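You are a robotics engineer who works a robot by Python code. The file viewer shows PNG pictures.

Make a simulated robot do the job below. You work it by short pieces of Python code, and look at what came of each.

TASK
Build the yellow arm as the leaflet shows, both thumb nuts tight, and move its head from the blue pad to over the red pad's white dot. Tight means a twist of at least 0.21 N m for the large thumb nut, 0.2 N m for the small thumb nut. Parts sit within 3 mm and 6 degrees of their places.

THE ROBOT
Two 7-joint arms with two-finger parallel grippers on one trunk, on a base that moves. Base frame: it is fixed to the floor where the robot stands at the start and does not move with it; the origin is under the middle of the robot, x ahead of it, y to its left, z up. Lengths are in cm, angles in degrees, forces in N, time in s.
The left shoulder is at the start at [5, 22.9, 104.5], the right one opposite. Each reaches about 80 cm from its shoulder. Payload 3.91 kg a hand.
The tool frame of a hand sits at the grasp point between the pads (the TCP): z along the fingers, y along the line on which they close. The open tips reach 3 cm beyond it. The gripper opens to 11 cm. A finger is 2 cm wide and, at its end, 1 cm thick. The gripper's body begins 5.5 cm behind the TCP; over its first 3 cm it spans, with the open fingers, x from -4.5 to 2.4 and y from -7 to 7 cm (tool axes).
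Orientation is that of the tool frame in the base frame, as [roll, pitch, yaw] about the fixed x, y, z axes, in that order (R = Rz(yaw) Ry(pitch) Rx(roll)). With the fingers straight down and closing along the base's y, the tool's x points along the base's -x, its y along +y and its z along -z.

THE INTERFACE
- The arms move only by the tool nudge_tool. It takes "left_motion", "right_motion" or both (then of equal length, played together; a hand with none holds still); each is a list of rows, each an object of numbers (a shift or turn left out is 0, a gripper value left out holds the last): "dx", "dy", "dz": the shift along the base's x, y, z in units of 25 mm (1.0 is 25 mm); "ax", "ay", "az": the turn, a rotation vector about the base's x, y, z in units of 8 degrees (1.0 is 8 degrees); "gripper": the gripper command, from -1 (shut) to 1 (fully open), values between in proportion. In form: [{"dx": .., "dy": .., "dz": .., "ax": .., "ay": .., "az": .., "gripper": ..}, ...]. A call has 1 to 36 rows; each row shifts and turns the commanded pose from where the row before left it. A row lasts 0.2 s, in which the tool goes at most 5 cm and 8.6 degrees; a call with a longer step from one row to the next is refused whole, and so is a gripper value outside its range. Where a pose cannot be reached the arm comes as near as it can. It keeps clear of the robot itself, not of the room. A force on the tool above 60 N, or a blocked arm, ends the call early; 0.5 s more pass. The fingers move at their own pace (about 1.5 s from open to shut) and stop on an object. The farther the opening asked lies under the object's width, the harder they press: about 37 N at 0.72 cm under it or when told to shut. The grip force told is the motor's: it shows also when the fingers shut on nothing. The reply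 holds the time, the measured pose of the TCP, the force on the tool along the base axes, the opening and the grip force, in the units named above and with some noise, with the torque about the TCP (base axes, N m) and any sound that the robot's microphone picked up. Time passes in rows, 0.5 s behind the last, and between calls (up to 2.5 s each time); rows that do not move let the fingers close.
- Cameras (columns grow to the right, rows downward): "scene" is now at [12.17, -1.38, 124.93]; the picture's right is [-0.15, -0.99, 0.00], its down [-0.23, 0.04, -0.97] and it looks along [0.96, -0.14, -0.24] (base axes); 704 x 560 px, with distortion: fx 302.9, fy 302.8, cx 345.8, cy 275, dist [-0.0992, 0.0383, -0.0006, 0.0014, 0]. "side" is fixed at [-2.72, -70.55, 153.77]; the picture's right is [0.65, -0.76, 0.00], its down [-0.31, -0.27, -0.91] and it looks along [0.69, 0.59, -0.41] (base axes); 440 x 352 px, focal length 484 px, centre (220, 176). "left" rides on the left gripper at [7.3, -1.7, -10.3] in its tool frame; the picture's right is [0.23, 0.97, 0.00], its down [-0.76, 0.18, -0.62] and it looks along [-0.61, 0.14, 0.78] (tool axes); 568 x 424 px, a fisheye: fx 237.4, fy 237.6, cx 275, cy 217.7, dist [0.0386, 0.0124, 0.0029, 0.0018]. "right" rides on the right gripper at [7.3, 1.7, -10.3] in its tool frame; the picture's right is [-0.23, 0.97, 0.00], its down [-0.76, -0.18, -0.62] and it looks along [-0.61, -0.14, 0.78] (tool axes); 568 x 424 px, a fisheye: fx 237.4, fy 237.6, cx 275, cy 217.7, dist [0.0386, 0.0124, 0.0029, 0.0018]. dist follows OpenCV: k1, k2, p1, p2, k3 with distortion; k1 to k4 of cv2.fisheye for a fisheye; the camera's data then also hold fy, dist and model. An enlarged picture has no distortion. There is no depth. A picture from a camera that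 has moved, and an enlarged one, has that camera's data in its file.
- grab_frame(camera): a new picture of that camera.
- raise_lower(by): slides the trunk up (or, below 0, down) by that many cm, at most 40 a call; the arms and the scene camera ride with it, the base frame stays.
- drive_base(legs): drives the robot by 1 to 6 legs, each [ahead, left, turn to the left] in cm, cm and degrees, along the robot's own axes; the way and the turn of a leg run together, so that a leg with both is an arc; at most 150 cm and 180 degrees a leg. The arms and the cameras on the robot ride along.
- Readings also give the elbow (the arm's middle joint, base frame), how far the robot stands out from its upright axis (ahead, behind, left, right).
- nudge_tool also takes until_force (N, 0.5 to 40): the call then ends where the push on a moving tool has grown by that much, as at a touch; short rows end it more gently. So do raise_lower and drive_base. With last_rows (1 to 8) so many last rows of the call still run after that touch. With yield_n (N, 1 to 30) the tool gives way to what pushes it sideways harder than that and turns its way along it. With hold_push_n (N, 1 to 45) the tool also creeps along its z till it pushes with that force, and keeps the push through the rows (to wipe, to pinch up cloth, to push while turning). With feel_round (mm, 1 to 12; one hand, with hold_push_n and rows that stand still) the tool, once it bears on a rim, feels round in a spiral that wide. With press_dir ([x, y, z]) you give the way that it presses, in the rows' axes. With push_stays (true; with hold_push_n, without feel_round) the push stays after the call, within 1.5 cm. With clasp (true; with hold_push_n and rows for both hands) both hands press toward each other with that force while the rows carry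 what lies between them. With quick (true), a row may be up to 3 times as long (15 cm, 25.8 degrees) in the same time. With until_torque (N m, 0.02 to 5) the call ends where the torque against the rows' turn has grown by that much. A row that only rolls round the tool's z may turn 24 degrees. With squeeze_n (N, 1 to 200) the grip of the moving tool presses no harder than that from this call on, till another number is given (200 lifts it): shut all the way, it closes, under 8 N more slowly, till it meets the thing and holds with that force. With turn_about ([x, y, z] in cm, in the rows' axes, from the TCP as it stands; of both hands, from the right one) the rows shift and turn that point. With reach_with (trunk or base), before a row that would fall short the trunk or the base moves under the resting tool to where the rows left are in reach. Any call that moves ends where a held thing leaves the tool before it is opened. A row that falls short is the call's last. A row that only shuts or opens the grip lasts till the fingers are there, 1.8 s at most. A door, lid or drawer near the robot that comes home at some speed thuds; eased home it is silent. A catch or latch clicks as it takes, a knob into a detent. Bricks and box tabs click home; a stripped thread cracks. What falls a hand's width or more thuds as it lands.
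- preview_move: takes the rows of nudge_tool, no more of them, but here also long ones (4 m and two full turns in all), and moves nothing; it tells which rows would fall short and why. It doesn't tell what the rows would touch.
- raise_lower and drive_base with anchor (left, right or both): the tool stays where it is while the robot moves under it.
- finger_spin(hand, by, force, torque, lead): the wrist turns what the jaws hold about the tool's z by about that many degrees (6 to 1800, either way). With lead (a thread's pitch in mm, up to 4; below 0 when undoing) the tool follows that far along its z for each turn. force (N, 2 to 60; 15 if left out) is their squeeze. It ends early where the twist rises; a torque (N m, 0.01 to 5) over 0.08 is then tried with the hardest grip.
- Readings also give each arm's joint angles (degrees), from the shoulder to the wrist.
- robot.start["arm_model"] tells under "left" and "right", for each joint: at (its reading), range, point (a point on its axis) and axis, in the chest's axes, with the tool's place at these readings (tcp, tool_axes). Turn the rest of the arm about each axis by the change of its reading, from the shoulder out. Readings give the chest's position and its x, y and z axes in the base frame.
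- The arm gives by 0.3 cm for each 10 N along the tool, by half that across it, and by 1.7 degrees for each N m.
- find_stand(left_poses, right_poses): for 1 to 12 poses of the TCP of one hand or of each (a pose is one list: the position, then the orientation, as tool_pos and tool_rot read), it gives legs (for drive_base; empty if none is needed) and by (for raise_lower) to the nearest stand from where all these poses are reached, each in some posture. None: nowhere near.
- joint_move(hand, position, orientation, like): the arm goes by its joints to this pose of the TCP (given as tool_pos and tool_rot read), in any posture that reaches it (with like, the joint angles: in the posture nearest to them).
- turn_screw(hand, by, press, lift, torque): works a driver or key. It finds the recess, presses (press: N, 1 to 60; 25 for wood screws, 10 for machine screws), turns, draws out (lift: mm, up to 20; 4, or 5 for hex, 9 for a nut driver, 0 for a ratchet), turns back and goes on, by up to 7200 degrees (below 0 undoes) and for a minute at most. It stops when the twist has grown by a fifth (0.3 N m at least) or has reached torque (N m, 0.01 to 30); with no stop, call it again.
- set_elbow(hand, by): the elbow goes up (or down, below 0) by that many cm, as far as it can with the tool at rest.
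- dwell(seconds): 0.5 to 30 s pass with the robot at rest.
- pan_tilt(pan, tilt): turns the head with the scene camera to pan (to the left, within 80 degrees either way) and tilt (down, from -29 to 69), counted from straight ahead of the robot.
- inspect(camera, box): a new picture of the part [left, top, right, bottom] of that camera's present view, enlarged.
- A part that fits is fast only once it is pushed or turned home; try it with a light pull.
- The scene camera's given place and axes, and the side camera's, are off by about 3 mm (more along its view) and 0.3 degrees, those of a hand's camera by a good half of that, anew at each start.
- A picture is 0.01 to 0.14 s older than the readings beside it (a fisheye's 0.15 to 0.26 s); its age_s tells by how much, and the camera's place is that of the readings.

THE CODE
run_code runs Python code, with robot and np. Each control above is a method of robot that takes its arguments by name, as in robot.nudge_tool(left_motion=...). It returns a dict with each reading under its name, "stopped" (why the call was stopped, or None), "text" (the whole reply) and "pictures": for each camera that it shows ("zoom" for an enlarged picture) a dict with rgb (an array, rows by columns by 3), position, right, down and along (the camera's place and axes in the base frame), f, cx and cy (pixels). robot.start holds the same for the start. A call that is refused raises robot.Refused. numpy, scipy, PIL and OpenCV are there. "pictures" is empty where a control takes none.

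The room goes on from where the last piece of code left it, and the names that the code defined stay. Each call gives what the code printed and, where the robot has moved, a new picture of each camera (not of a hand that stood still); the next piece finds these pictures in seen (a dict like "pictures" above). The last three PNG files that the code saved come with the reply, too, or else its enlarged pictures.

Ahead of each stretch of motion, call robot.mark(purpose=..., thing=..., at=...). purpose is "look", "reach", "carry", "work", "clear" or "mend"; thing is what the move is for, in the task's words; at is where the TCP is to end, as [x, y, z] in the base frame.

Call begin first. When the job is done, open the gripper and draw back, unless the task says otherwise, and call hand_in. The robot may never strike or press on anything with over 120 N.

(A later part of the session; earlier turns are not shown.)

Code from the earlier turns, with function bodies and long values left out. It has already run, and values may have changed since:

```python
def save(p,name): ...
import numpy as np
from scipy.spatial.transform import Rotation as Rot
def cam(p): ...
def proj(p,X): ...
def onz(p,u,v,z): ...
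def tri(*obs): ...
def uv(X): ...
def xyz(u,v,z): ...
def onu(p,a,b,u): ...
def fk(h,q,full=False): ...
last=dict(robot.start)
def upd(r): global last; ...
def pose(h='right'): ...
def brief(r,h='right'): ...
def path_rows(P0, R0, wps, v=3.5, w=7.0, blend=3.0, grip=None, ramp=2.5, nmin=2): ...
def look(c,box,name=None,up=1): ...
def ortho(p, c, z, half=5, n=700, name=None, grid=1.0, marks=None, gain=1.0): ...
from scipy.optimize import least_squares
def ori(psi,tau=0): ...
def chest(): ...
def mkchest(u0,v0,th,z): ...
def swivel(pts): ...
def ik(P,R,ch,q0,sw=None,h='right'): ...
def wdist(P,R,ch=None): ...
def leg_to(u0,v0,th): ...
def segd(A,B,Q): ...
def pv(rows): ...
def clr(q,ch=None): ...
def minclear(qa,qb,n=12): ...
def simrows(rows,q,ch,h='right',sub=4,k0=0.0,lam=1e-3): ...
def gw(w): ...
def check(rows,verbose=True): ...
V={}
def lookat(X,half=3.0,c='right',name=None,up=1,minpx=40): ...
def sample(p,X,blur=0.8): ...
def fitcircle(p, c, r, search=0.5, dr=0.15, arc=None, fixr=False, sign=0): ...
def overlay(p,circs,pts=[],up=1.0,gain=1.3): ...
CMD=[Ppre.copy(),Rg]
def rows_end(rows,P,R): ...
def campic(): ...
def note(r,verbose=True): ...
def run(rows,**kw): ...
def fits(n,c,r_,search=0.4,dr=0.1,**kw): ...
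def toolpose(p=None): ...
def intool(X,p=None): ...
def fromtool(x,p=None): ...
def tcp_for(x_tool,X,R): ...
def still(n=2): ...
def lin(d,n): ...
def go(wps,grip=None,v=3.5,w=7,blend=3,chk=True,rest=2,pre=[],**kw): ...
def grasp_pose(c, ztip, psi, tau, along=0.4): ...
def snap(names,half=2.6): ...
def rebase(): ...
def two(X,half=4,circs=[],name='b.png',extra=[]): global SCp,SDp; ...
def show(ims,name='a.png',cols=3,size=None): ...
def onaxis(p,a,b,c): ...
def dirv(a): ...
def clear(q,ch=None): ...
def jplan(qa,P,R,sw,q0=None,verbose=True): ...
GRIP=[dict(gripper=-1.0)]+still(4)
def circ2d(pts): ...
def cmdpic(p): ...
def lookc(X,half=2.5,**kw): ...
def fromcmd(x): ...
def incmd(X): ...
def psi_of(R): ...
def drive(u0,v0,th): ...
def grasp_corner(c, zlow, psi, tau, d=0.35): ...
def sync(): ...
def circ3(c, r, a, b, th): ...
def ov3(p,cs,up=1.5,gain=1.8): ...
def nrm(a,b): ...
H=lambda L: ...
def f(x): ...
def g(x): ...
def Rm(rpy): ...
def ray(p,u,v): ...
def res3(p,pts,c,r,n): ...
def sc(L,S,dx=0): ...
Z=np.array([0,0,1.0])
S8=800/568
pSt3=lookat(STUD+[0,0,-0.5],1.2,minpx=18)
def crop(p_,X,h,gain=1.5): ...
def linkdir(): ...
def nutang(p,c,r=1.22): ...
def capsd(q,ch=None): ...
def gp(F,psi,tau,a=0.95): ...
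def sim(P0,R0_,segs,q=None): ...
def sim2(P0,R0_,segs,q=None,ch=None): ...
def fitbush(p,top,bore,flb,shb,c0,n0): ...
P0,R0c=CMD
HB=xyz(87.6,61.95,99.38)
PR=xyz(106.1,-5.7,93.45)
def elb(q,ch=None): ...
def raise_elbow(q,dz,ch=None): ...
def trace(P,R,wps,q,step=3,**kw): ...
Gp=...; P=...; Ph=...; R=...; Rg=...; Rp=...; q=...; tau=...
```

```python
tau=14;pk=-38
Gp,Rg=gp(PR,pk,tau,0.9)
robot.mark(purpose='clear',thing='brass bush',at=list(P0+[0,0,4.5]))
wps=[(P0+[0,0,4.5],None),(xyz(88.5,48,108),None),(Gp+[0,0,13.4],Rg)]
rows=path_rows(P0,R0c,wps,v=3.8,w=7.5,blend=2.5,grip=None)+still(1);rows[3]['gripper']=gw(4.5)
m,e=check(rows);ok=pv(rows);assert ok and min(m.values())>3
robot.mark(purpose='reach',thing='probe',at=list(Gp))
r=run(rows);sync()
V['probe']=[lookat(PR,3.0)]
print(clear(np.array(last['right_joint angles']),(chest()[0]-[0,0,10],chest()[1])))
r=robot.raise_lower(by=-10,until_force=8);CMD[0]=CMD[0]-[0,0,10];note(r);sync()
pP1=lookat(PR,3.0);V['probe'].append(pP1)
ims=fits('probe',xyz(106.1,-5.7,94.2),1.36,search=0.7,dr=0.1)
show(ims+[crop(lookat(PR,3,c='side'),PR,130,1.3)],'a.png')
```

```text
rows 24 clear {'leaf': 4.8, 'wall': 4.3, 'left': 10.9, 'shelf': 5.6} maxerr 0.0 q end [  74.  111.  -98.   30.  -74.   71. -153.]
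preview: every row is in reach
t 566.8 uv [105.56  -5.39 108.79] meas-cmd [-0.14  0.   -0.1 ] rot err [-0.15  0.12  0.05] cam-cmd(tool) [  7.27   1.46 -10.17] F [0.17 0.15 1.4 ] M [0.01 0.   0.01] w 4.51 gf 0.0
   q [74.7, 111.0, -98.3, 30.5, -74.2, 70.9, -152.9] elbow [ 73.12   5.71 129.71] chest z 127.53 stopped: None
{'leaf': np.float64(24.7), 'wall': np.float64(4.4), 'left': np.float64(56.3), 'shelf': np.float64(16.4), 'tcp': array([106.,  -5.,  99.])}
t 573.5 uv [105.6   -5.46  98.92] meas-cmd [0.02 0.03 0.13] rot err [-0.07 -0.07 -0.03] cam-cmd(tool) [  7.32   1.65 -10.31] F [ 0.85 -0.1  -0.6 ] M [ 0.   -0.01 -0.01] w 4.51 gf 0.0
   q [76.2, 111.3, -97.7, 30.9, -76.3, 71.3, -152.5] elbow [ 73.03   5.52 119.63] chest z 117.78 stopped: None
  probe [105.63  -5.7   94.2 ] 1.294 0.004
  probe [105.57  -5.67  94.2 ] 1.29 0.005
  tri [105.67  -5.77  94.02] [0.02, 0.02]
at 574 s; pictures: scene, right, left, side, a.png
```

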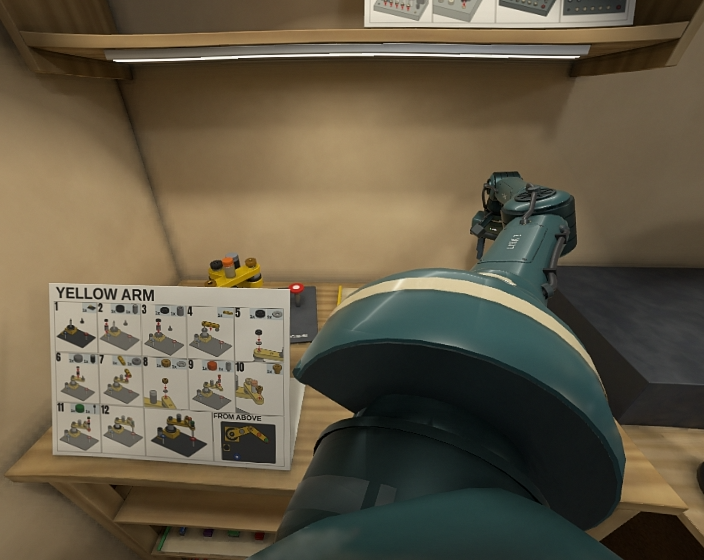

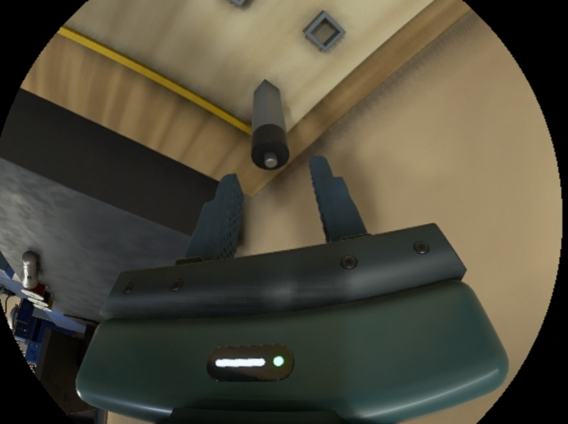

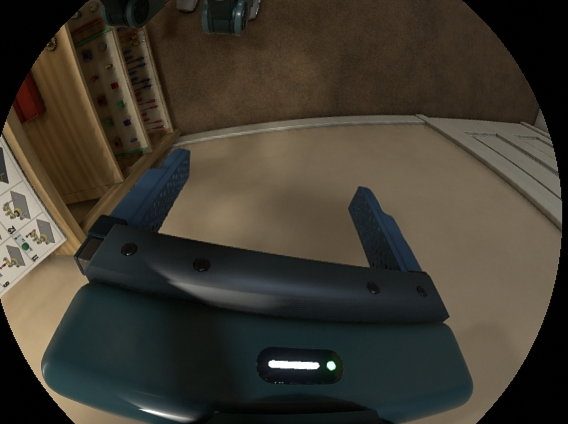

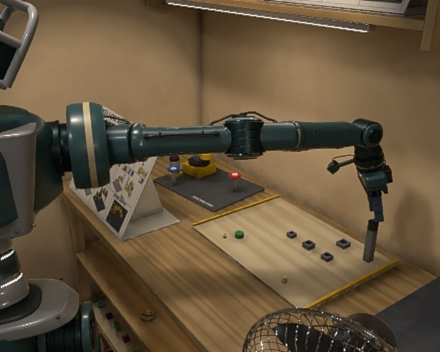

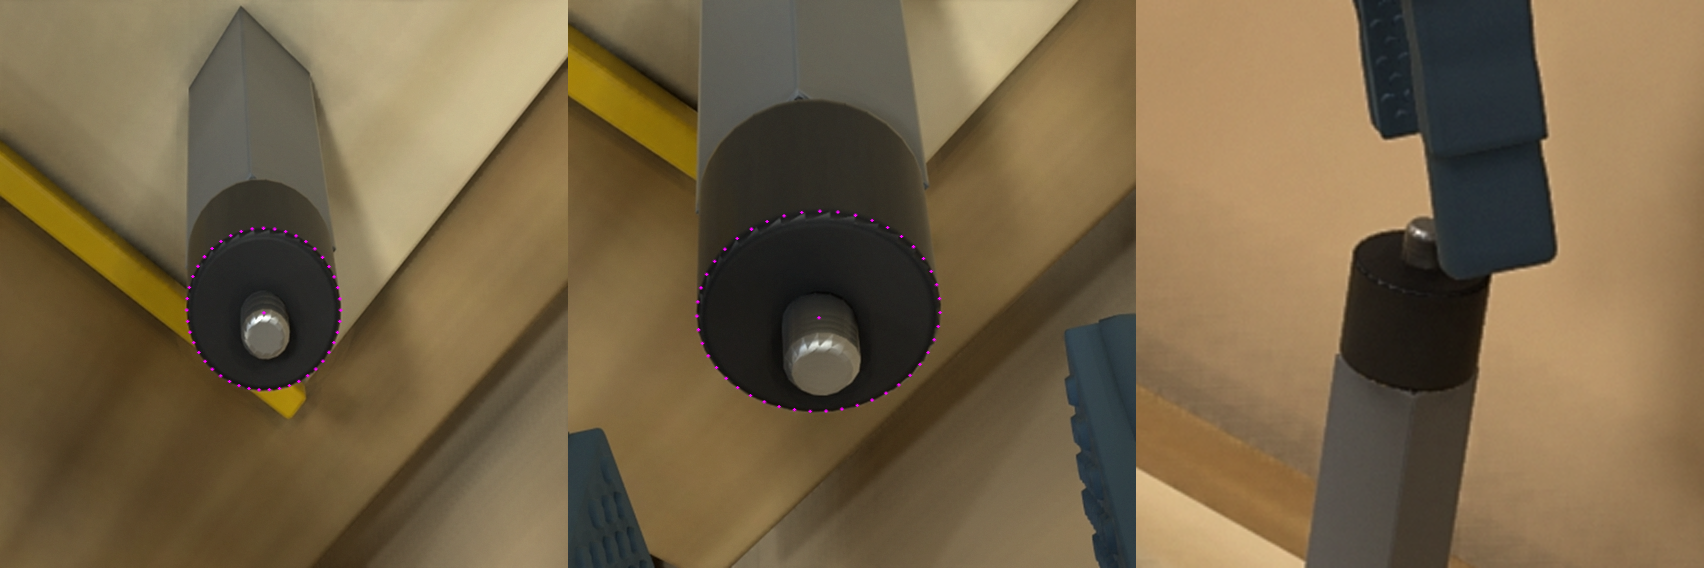

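```python
pz=lookat(xyz(105.65,-5.72,94.5),0.8,minpx=14)
topP=[(131,317),(140,275),(175,235),(215,216),(252,211),(300,219),(345,250),(371,300),(362,350),(320,395),(252,411),(190,398),(148,362)]
botP=[(136,175),(160,135),(200,108),(236,100),(285,110),(325,135),(352,175)]
for zt in [94.0,94.2]:
    s_=least_squares(lambda x:np.r_[res3(pP1,topP,xyz(x[0],x[1],zt),x[2],Z),res3(pP1,botP,xyz(x[0],x[1],zt-x[3]),x[2],Z)],[105.6,-5.7,1.3,1.9],diff_step=1e-4);print(zt,s_.x.round(2),np.abs(s_.fun).max().round(3))
show([overlay(pz,[],gain=2.2),overlay(pSt3,[],gain=1.8)],'a.png',size=800)
```

```text
94.0 [105.68  -5.79   1.3    2.07] 0.033
94.2 [105.58  -5.67   1.28   2.03] 0.033
at 574 s; pictures: a.png
```

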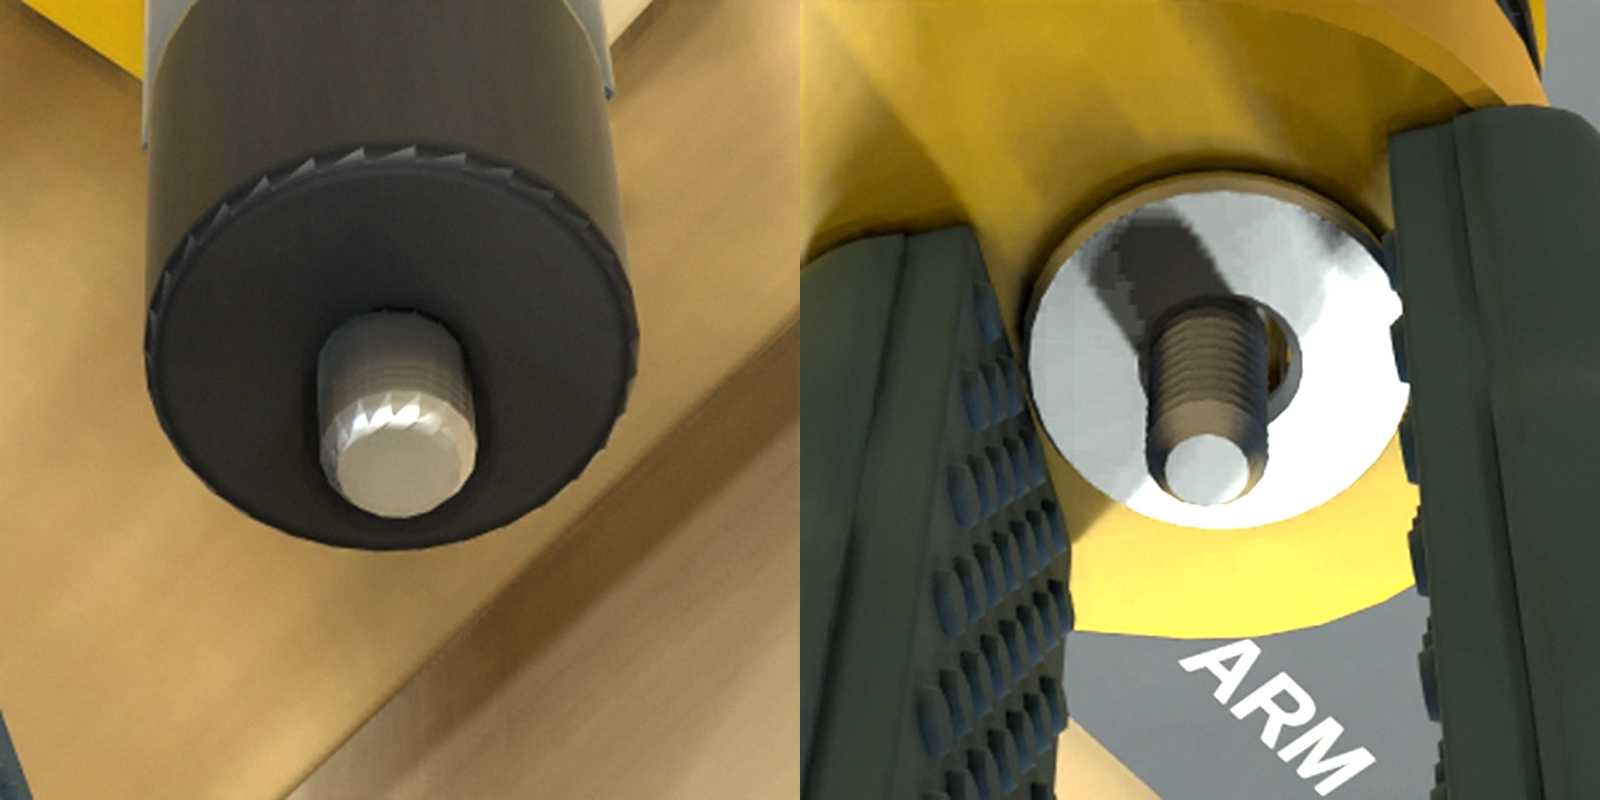

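```python
Fp=xyz(105.63,-5.73,93.3);PRc=(fromcmd(intool(Fp,pP1))+Fp)/2;print(uv(PRc))
Gp,Rg=gp(PRc,pk,tau,0.92)
r=go([(Gp+[0,0,1.8],Rg),(Gp,None)],v=1.0,blend=0.8,rest=1,chk=2.5)
r=run(GRIP,squeeze_n=28)
pP2=lookat(PRc,3.0)
cp2,rp2,e=fitcircle(pP2,xyz(105.63,-5.73,94.1),1.29,0.4,0.04);print(uv(cp2),rp2,e,intool(cp2,pP2))
show([overlay(pP2,[(cp2,rp2),(cp2-[0,0,2.05],rp2)],gain=1.8),crop(lookat(PR,3,c='side'),PR,130,1.3)],'a.png',size=800)
```

```text
[105.64  -5.72  93.32]
rows 8 clear {'leaf': 24.8, 'wall': 4.5, 'left': 56.2, 'shelf': 16.3} maxerr 0.0 q end [  83.  111. -107.   32.  -75.   67. -151.]
preview: every row is in reach
t 575.3 uv [105.24  -5.54  95.35] meas-cmd [-0.   -0.13  0.01] rot err [-0.21  0.04  0.05] cam-cmd(tool) [  7.28   1.82 -10.28] F [-1.53  0.34 -0.5 ] M [ 0.01 -0.01  0.01] w 4.51 gf 0.1
   q [82.5, 111.3, -107.3, 32.6, -74.7, 67.0, -151.3] elbow [ 73.02   5.17 118.36] chest z 117.78 stopped: None
t 577.3 uv [105.22  -5.55  95.35] meas-cmd [-0.02 -0.15  0.01] rot err [-0.21  0.04  0.05] cam-cmd(tool) [  7.28   1.8  -10.27] F [ 1.07 -0.14  1.  ] M [ 0.03  0.02 -0.04] w 2.44 gf 24.9
   q [82.5, 111.4, -107.4, 32.6, -74.7, 67.0, -151.3] elbow [ 73.02   5.17 118.36] chest z 117.78 stopped: None
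[105.93  -5.88  94.1 ] 1.2810132327816197 0.008804770469541166 [-0.44 -0.07  1.43]
at 577 s; pictures: scene, right, side, a.png
```

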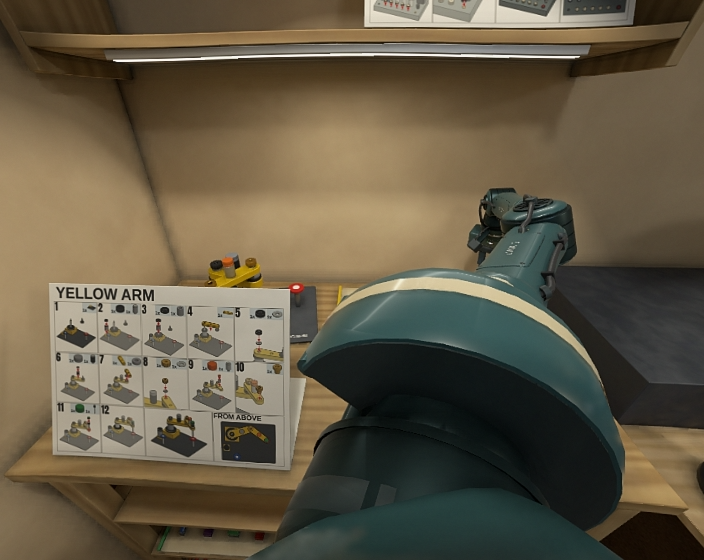

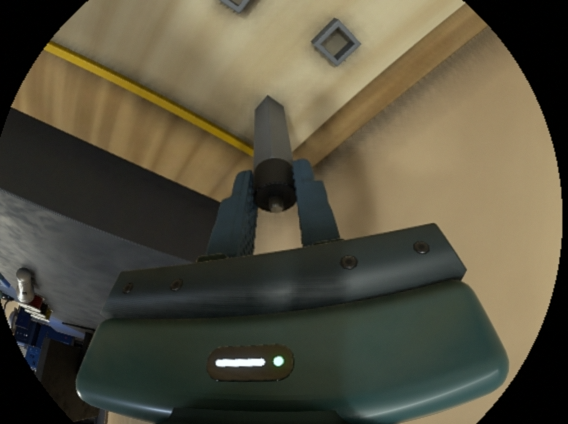

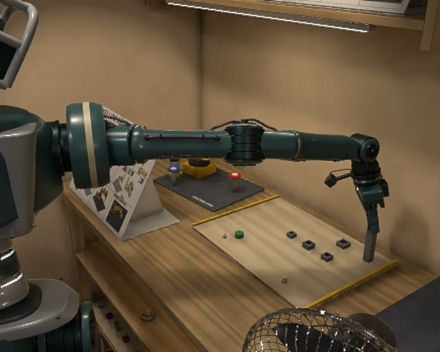

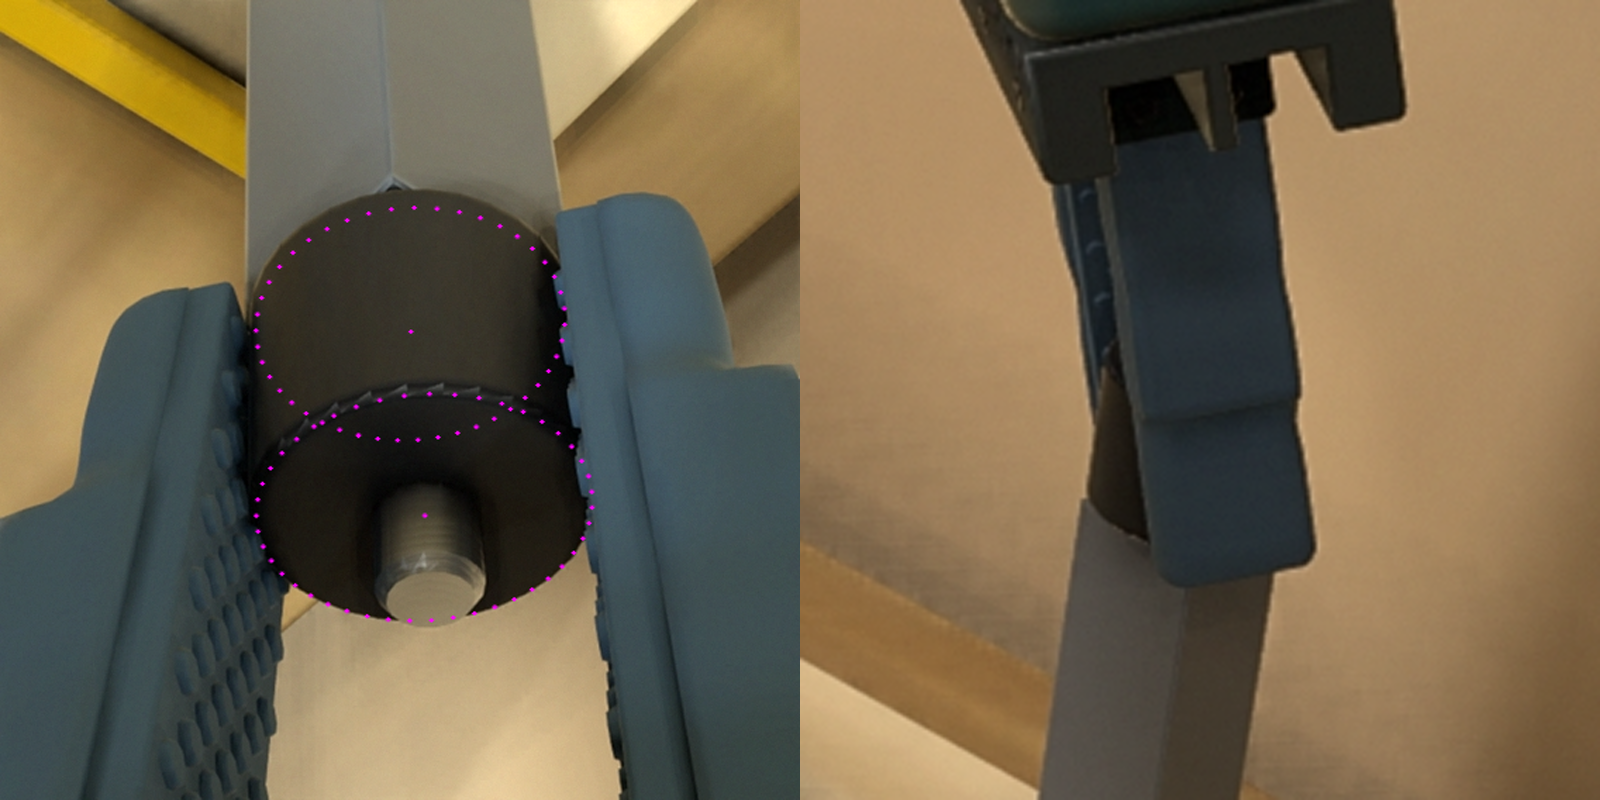

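```python
robot.mark(purpose='carry',thing='probe',at=list(HB+xyz(-0.4,0.25,3.2)))
r=run(lin([0,0,1.5],4)+still(1),until_force=6)
pP3=lookat(fromcmd([0,0,3]),3.0)
show([overlay(pP3,[],gain=1.8),crop(lookat(PR,3,c='side'),PR,130,1.3)],'a.png',size=800)
print(last['text'].split('\n')[17])
```

```text
t 578.5 uv [105.16  -5.36  96.73] meas-cmd [-0.08  0.04 -0.11] rot err [-0.21  0.04  0.05] cam-cmd(tool) [  7.29   1.57 -10.27] F [-0.58  0.27 -0.6 ] M [0.01 0.01 0.03] w 2.44 gf 25.2
   q [79.1, 112.0, -103.0, 33.1, -75.1, 68.6, -151.3] elbow [ 72.87   4.94 119.01] chest z 117.78 stopped: None
right joints allow a turn about the tool's z of: [330.0, -20.0]
at 579 s; pictures: scene, right, side, a.png
```

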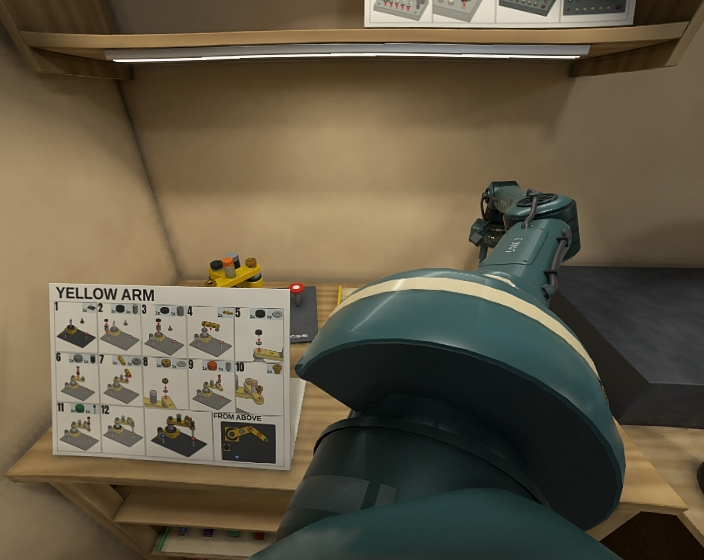

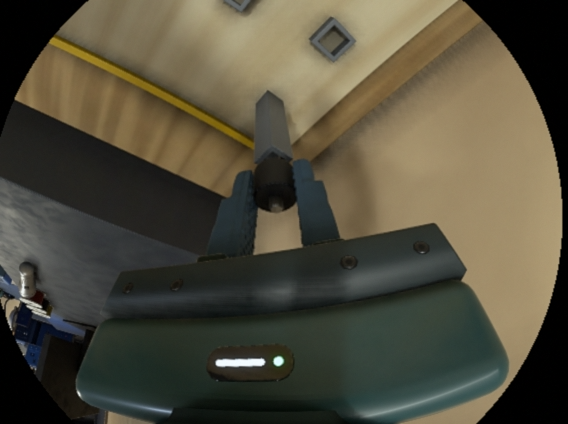

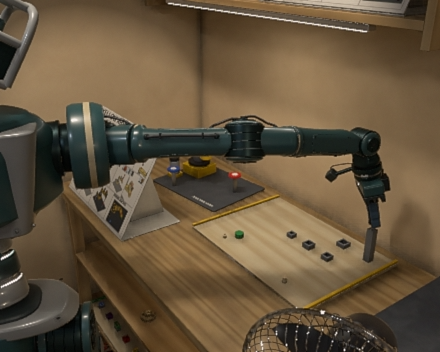

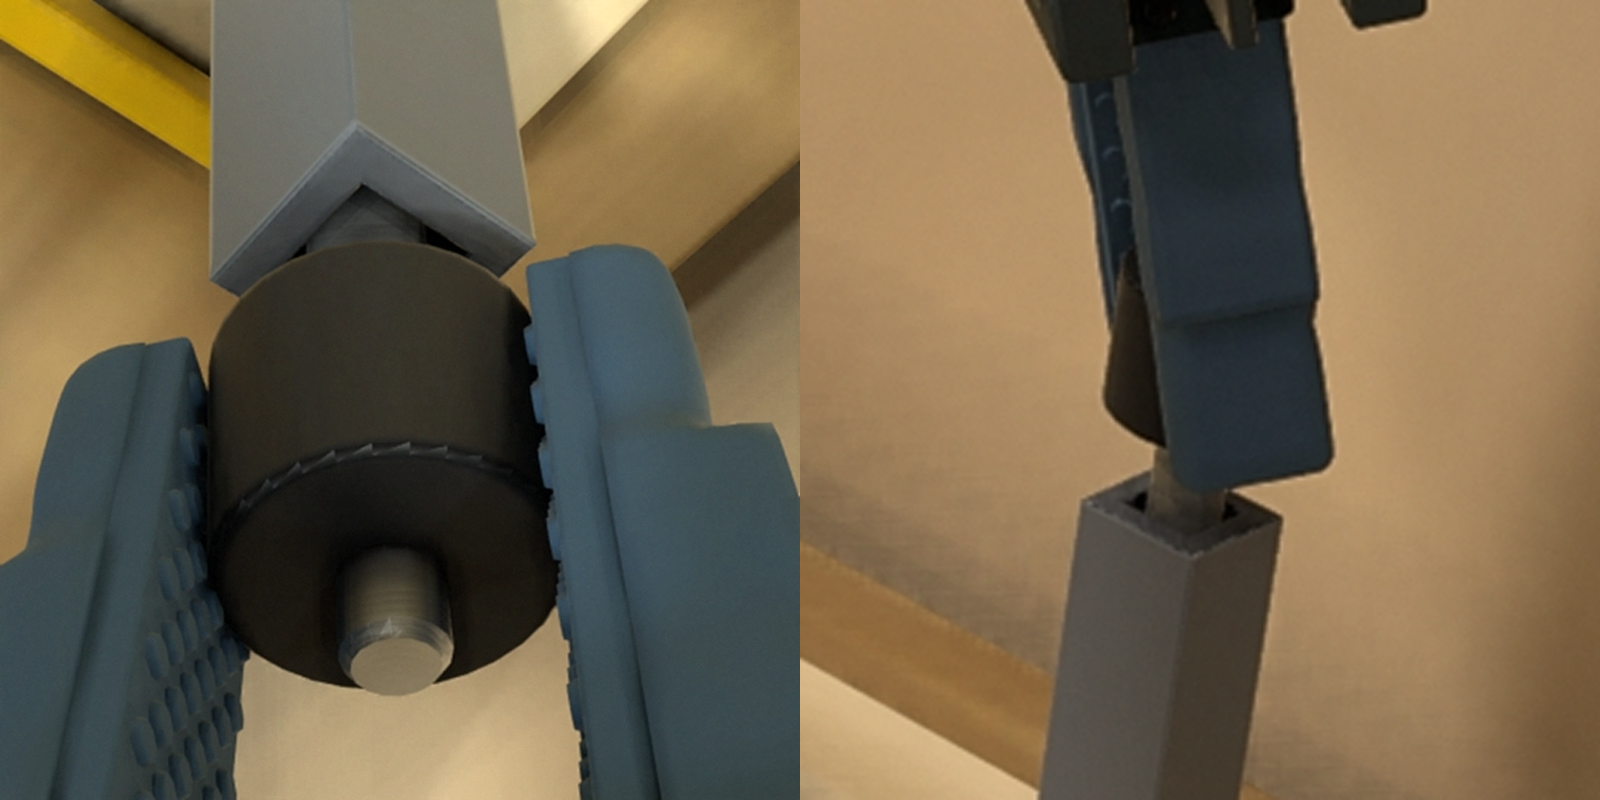

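```python
r=robot.raise_lower(by=10);CMD[0]=CMD[0]+[0,0,10];note(r);sync()
X=fromcmd([0,0,3])-[0,0,4.5]
pP4=lookat(X,5.0);sP4=lookat(X,7,c='side')
show([overlay(pP4,[],gain=1.6),overlay(sP4,[],gain=1.4,up=2)],'a.png',size=840)
print(sP4['rgb'].shape)
```

```text
t 580.3 uv [105.31  -5.44 106.7 ] meas-cmd [ 0.07 -0.03 -0.14] rot err [-0.21  0.04  0.05] cam-cmd(tool) [  7.38   1.73 -10.21] F [ 0.51  0.85 -1.4 ] M [-0.01  0.01  0.03] w 2.44 gf 25.4
   q [79.3, 112.2, -102.2, 33.4, -76.1, 69.0, -151.1] elbow [ 72.73   5.1  128.9 ] chest z 127.48 stopped: None
(352, 440, 3)
at 580 s; pictures: scene, right, left, side, a.png
```

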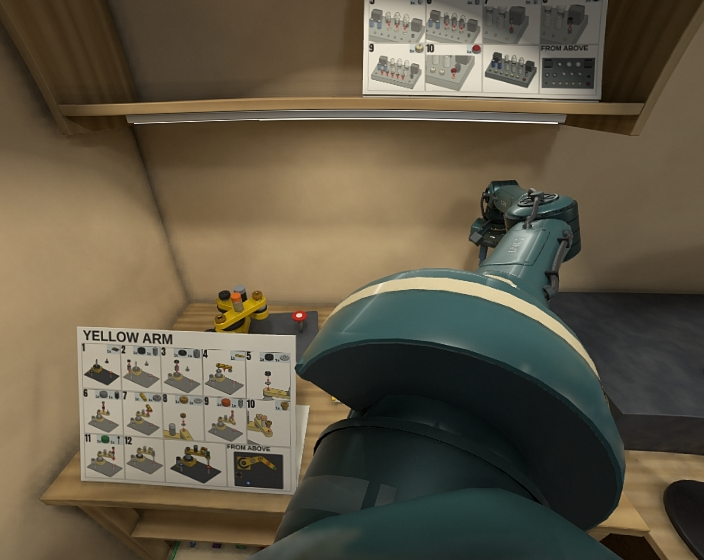

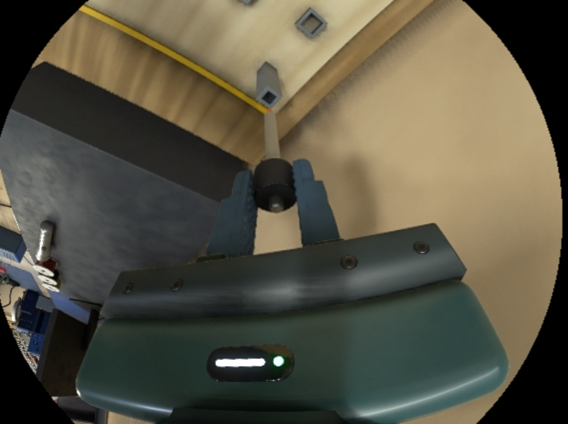

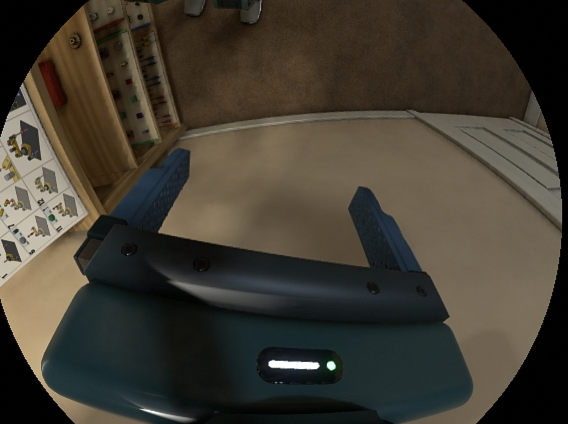

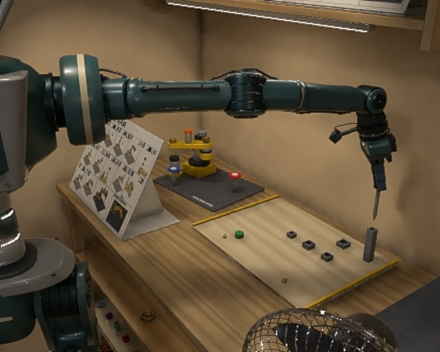

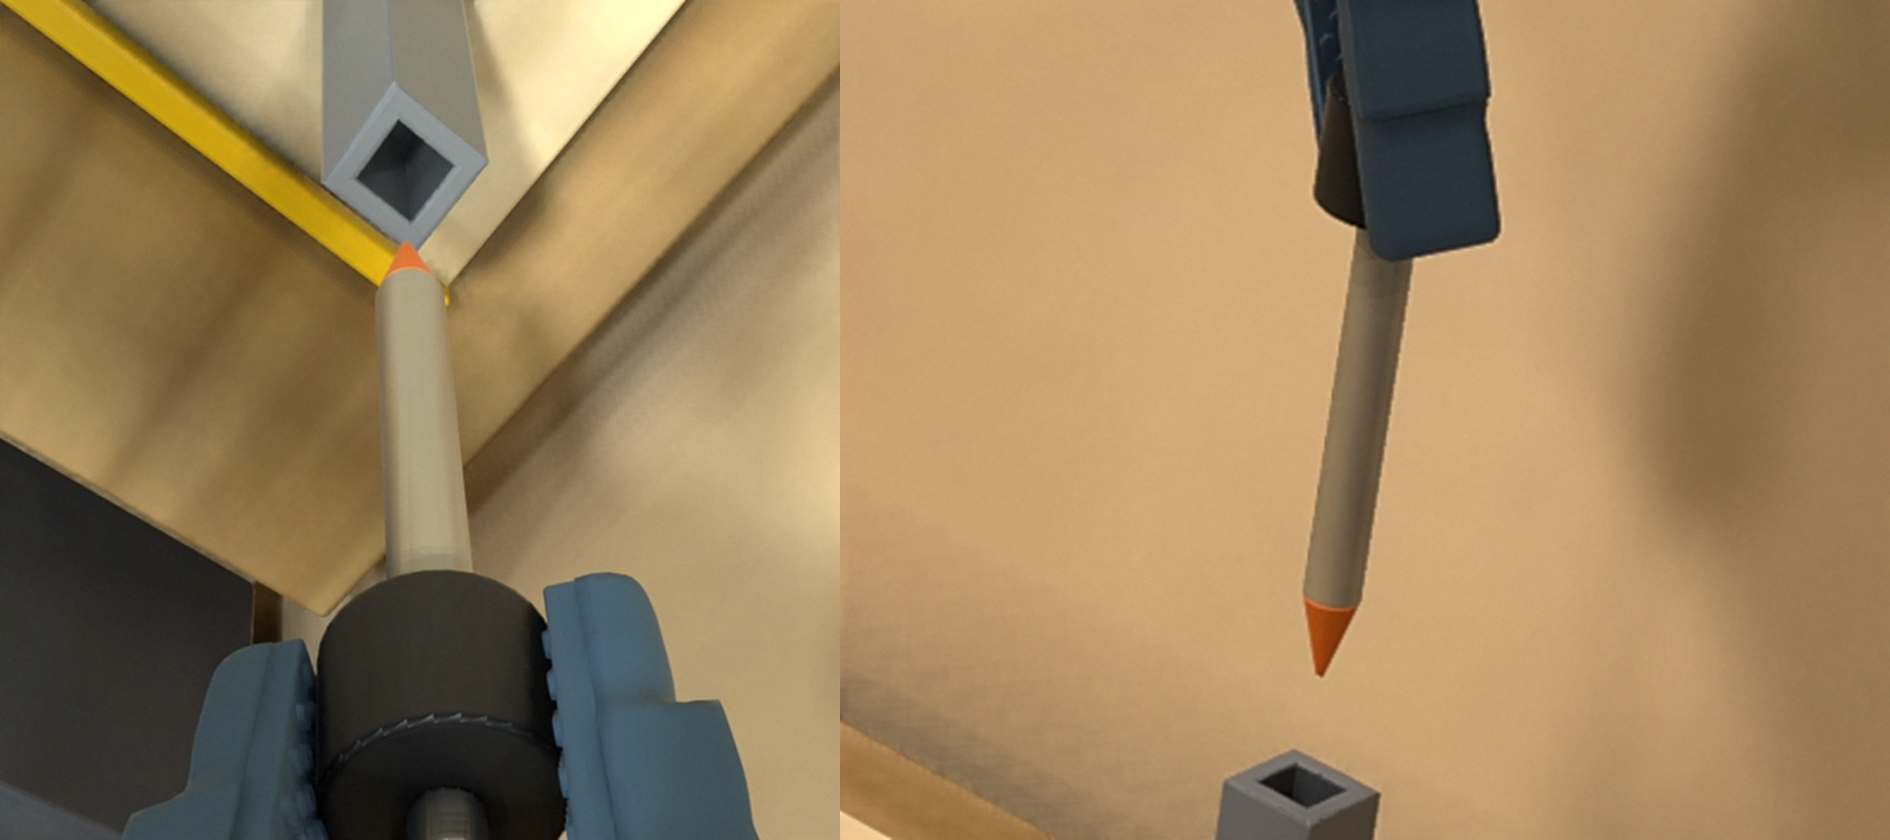

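```python
Sh=840/568;Ss=840/352
tip,e=tri((pP4,*sc([(406,243)],Sh)[0]),(sP4,*sc([(1321,677)],Ss,840)[0]));print('tip',uv(tip),e)
hol,e=tri((pP4,*sc([(405,171)],Sh)[0]),(sP4,*sc([(1301,785)],Ss,840)[0]));print('holder',uv(hol),e)
print('holder by hand cam at 92.3/92.5',uv(onz(pP4,*sc([(405,171)],Sh)[0],92.3)),uv(onz(pP4,*sc([(405,171)],Sh)[0],92.5)))
# head in the close picture, radius 1.24
topP=sc([(215,540),(240,500),(300,465),(385,443),(460,453),(520,480),(548,600),(500,660),(330,682),(255,650)],S8)
botP=sc([(212,350),(240,297),(300,258),(380,241),(450,255),(500,283)],S8)
def fh(x): return np.r_[res3(pP3,topP,xyz(*x[:3]),1.24,Z),res3(pP3,botP,xyz(x[0],x[1],x[2]-x[3]),1.24,Z)]
s_=least_squares(fh,[105.6,-5.7,95.9,2.0],diff_step=1e-4);print(s_.x.round(2),np.abs(s_.fun).max())
ht=intool(xyz(*s_.x[:3]),pP3);hb=intool(xyz(s_.x[0],s_.x[1],s_.x[2]-s_.x[3]),pP3)
print('head top',ht,'bottom',hb,'now',uv(fromtool(hb,pP4)))
for zz in [94.3,94.6,94.9]: print('tip by hand cam',uv(onz(pP4,*sc([(406,243)],Sh)[0],zz)))
```

```text
tip [105.76  -5.76  94.09] [0.14, 0.14]
holder [105.77  -5.67  91.84] [0.14, 0.14]
holder by hand cam at 92.3/92.5 [105.52  -5.42  92.3 ] [105.46  -5.35  92.5 ]
[105.38  -5.64  96.01   2.06] 0.04035088424691492
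head top [-0.02  0.    0.87] bottom [0.48 0.01 2.87] now [105.41  -5.49 103.87]
tip by hand cam [105.57  -5.58  94.3 ]
tip by hand cam [105.47  -5.47  94.6 ]
tip by hand cam [105.37  -5.37  94.9 ]
at 580 s; pictures: none, as the robot has not moved
```

```python
HELD={'bot':hb,'top':ht,'tip':intool(xyz(105.44,-5.44,94.7),pP4)};print(HELD)
Rp=ori(-28,tau);Ph=tcp_for(HELD['tip'],HB+[0,0,0.7],Rp);print(uv(Ph))
P0=CMD[0]
wps=[(P0+xyz(-1.5,2,0.8),None),(xyz(97,20,108),ori(-34,tau)),(xyz(89,42,112),Rp),(Ph+xyz(0,-4,0.6),None),(Ph,None)]
rows=path_rows(P0,CMD[1],wps,v=3.4,w=7,blend=2.5)+still(2)
o,e=simrows(rows+lin([0,0,-10],4),last['right_joint angles'],chest(),sub=2);cd=np.array([capsd(x)[0] for x in o]);print(len(rows),cd.min(0),cd[-1],o[:,5].max(),e.max(),o[-5].round(0))
m,e=check(rows);ok=pv(rows+lin([0,0,-10],4))
```

```text
{'bot': array([0.48, 0.01, 2.87]), 'top': array([-0.02,  0.  ,  0.87]), 'tip': array([ 2.72,  0.08, 11.76])}
[ 87.38  61.97 112.15]
26 [7.5 6.  7.1 6.7 6.3 3.1 9.3] [7.5 6.  7.1 6.7 6.3 3.1 9.4] 110.40918012862788 4.1301901536434866e-08 [  76.   51.  -58.   67. -121.  109.  -75.]
rows 26 clear {'leaf': 9.2, 'wall': 4.8, 'left': 14.8, 'shelf': 5.8} maxerr 0.0 q end [  76.   51.  -58.   67. -121.  109.  -75.]
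preview: every row is in reach
at 580 s; pictures: scene, side
```

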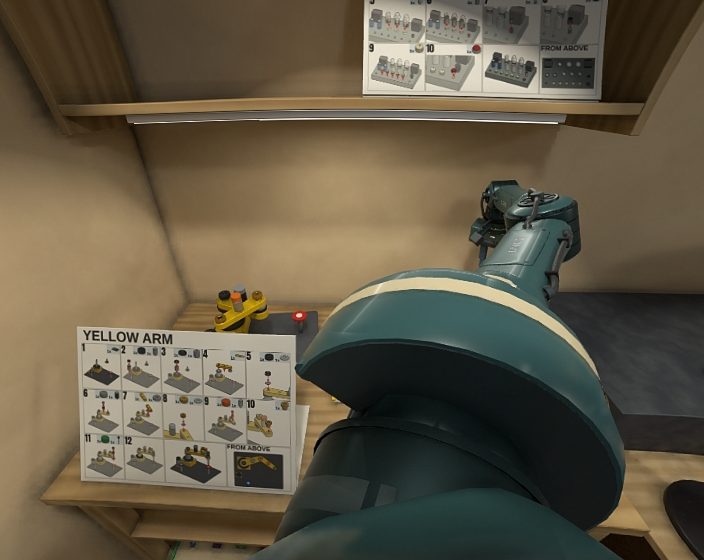

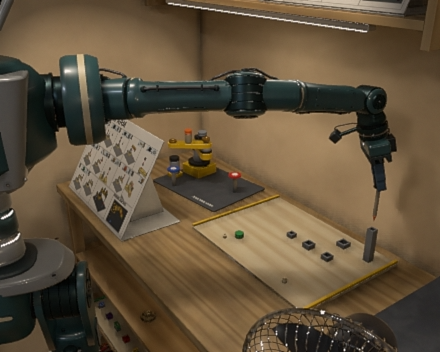

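```python
r=run(rows)
print(capsd(np.array(last['right_joint angles'])))
pP5=lookat(HB+[0,0,1],3.0)
bb,rb,e=fitcircle(pP5,HB,1.24,0.5,0.04,arc=[(60,250)]);print('bush',uv(bb),rb,e,'tip',uv(fromtool(HELD['tip'],pP5)))
show([overlay(pP5,[(bb,rb)],[fromtool(HELD['tip'],pP5)])],'a.png',size=800)
two(HB+[0,0,4],5)
```

```text
t 585.5 uv [ 87.16  62.01 112.11] meas-cmd [-0.22  0.04 -0.04] rot err [ 0.27  0.09 -0.05] cam-cmd(tool) [  7.28   1.64 -10.33] F [-0.61 -0.87  0.9 ] M [ 0.01 -0.01  0.  ] w 2.43 gf 24.6
   q [75.0, 50.7, -56.9, 67.1, -121.5, 109.3, -74.9] elbow [ 76.95  35.65 123.13] chest z 127.56 stopped: None
([np.float64(10.6), np.float64(9.1), np.float64(11.1), np.float64(12.0), np.float64(11.1), np.float64(11.3), np.float64(10.9)], array([ 76.9,  35.4, 123.2]))
bush [87.57 62.05 99.38] 1.2492559564094017 0.0016617474539574585 tip [ 87.53  62.03 100.09]
at 586 s; pictures: scene, right, side, a.png, b.png
```

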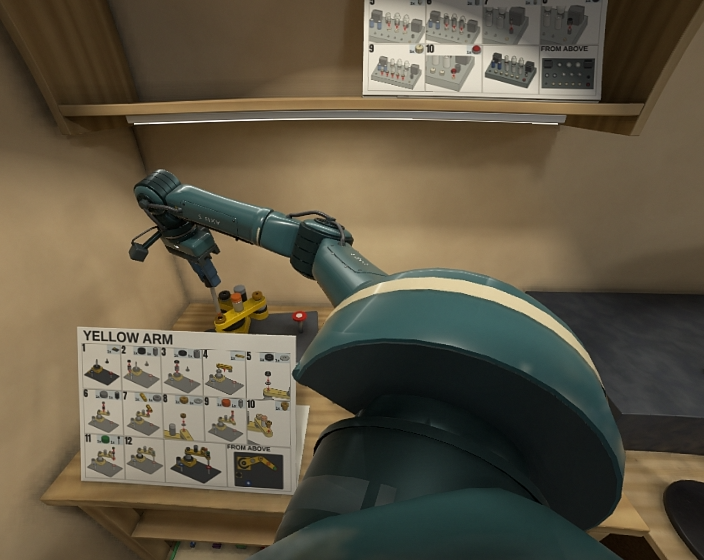

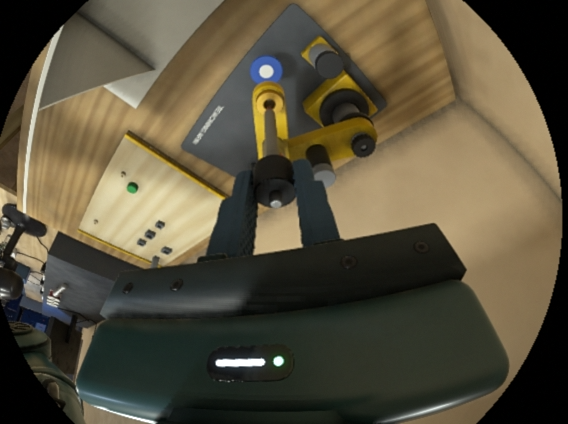

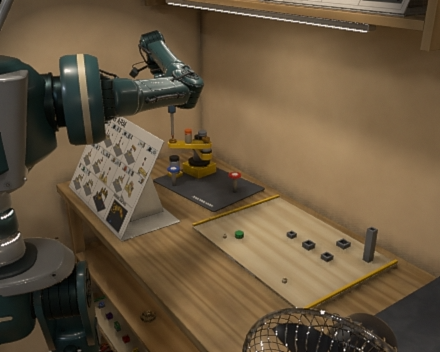

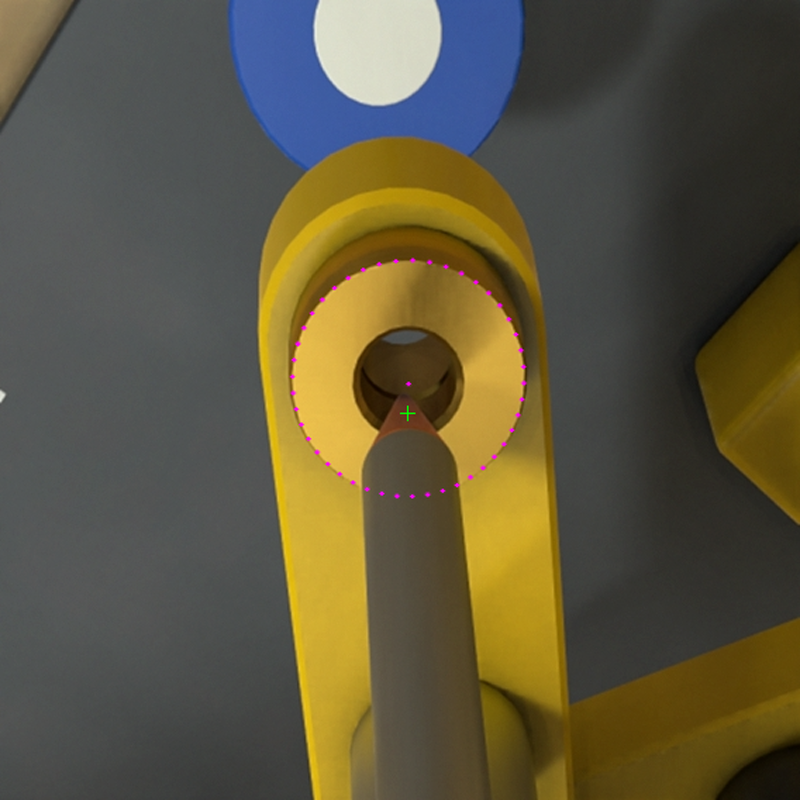

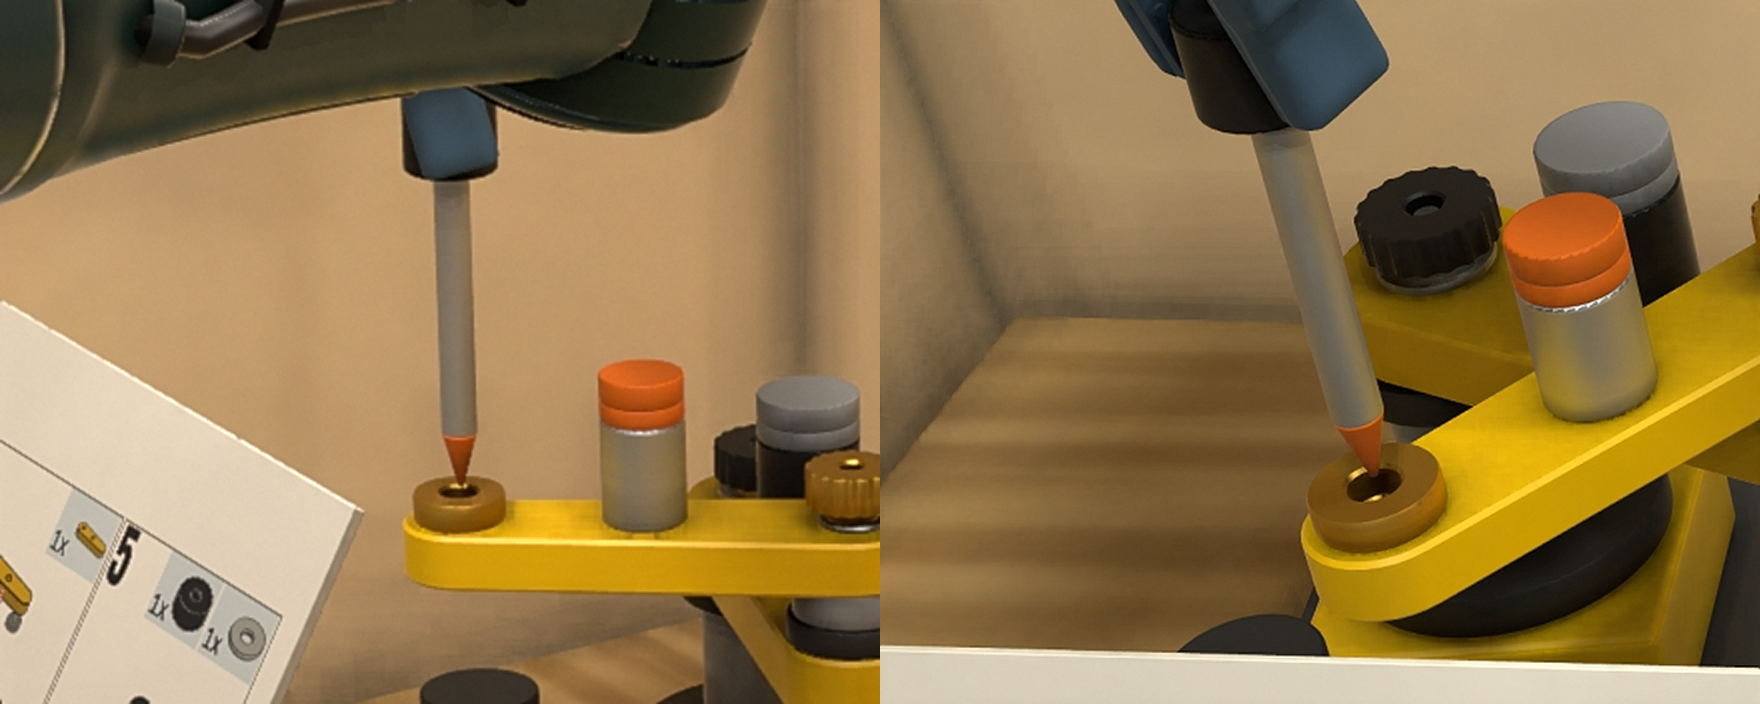

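```python
z0=CMD[0][2]
rows=lin(xyz(-0.07,0.04,-0.4),1)+lin([0,0,-1.6],4)+lin([0,0,-7.0],14)+lin([0,0,-1.6],8)
r=run(rows,until_force=9)
print('went',z0-pose()[0][2],capsd(np.array(last['right_joint angles'])))
two(HB+[0,0,-3],7,extra=[overlay(lookat(HB+[0,0,0.5],3.0),[],gain=1.7)])
```

```text
t 591.0 uv [ 87.23  62.1  102.82] meas-cmd [-0.08  0.09  1.27] rot err [ 0.47 -0.36 -0.05] cam-cmd(tool) [  7.15   1.53 -11.53] F [-0.41 -0.    2.6 ] M [-0.04 -0.02  0.05] w 2.43 gf 24.7
   q [65.5, 50.4, -59.1, 66.2, -122.3, 98.0, -72.4] elbow [ 76.78  34.8  119.57] chest z 127.56 stopped: stopped in row 25 (right hand): the force on the tool changed by as much as was asked; the commanded pose now lies on the row's line, as far along as the tool got
   >> stopped in row 25 (right hand): the force on the tool changed by as much as was asked; the commanded pose now lies on the row's line, as far along as the tool got
went 9.333607339347964 ([np.float64(7.7), np.float64(6.2), np.float64(7.3), np.float64(6.7), np.float64(6.3), np.float64(3.3), np.float64(9.2)], array([ 76.5,  34.6, 119.8]))
scaled 0.7711038961038961
at 591 s; pictures: scene, right, side, b.png
```

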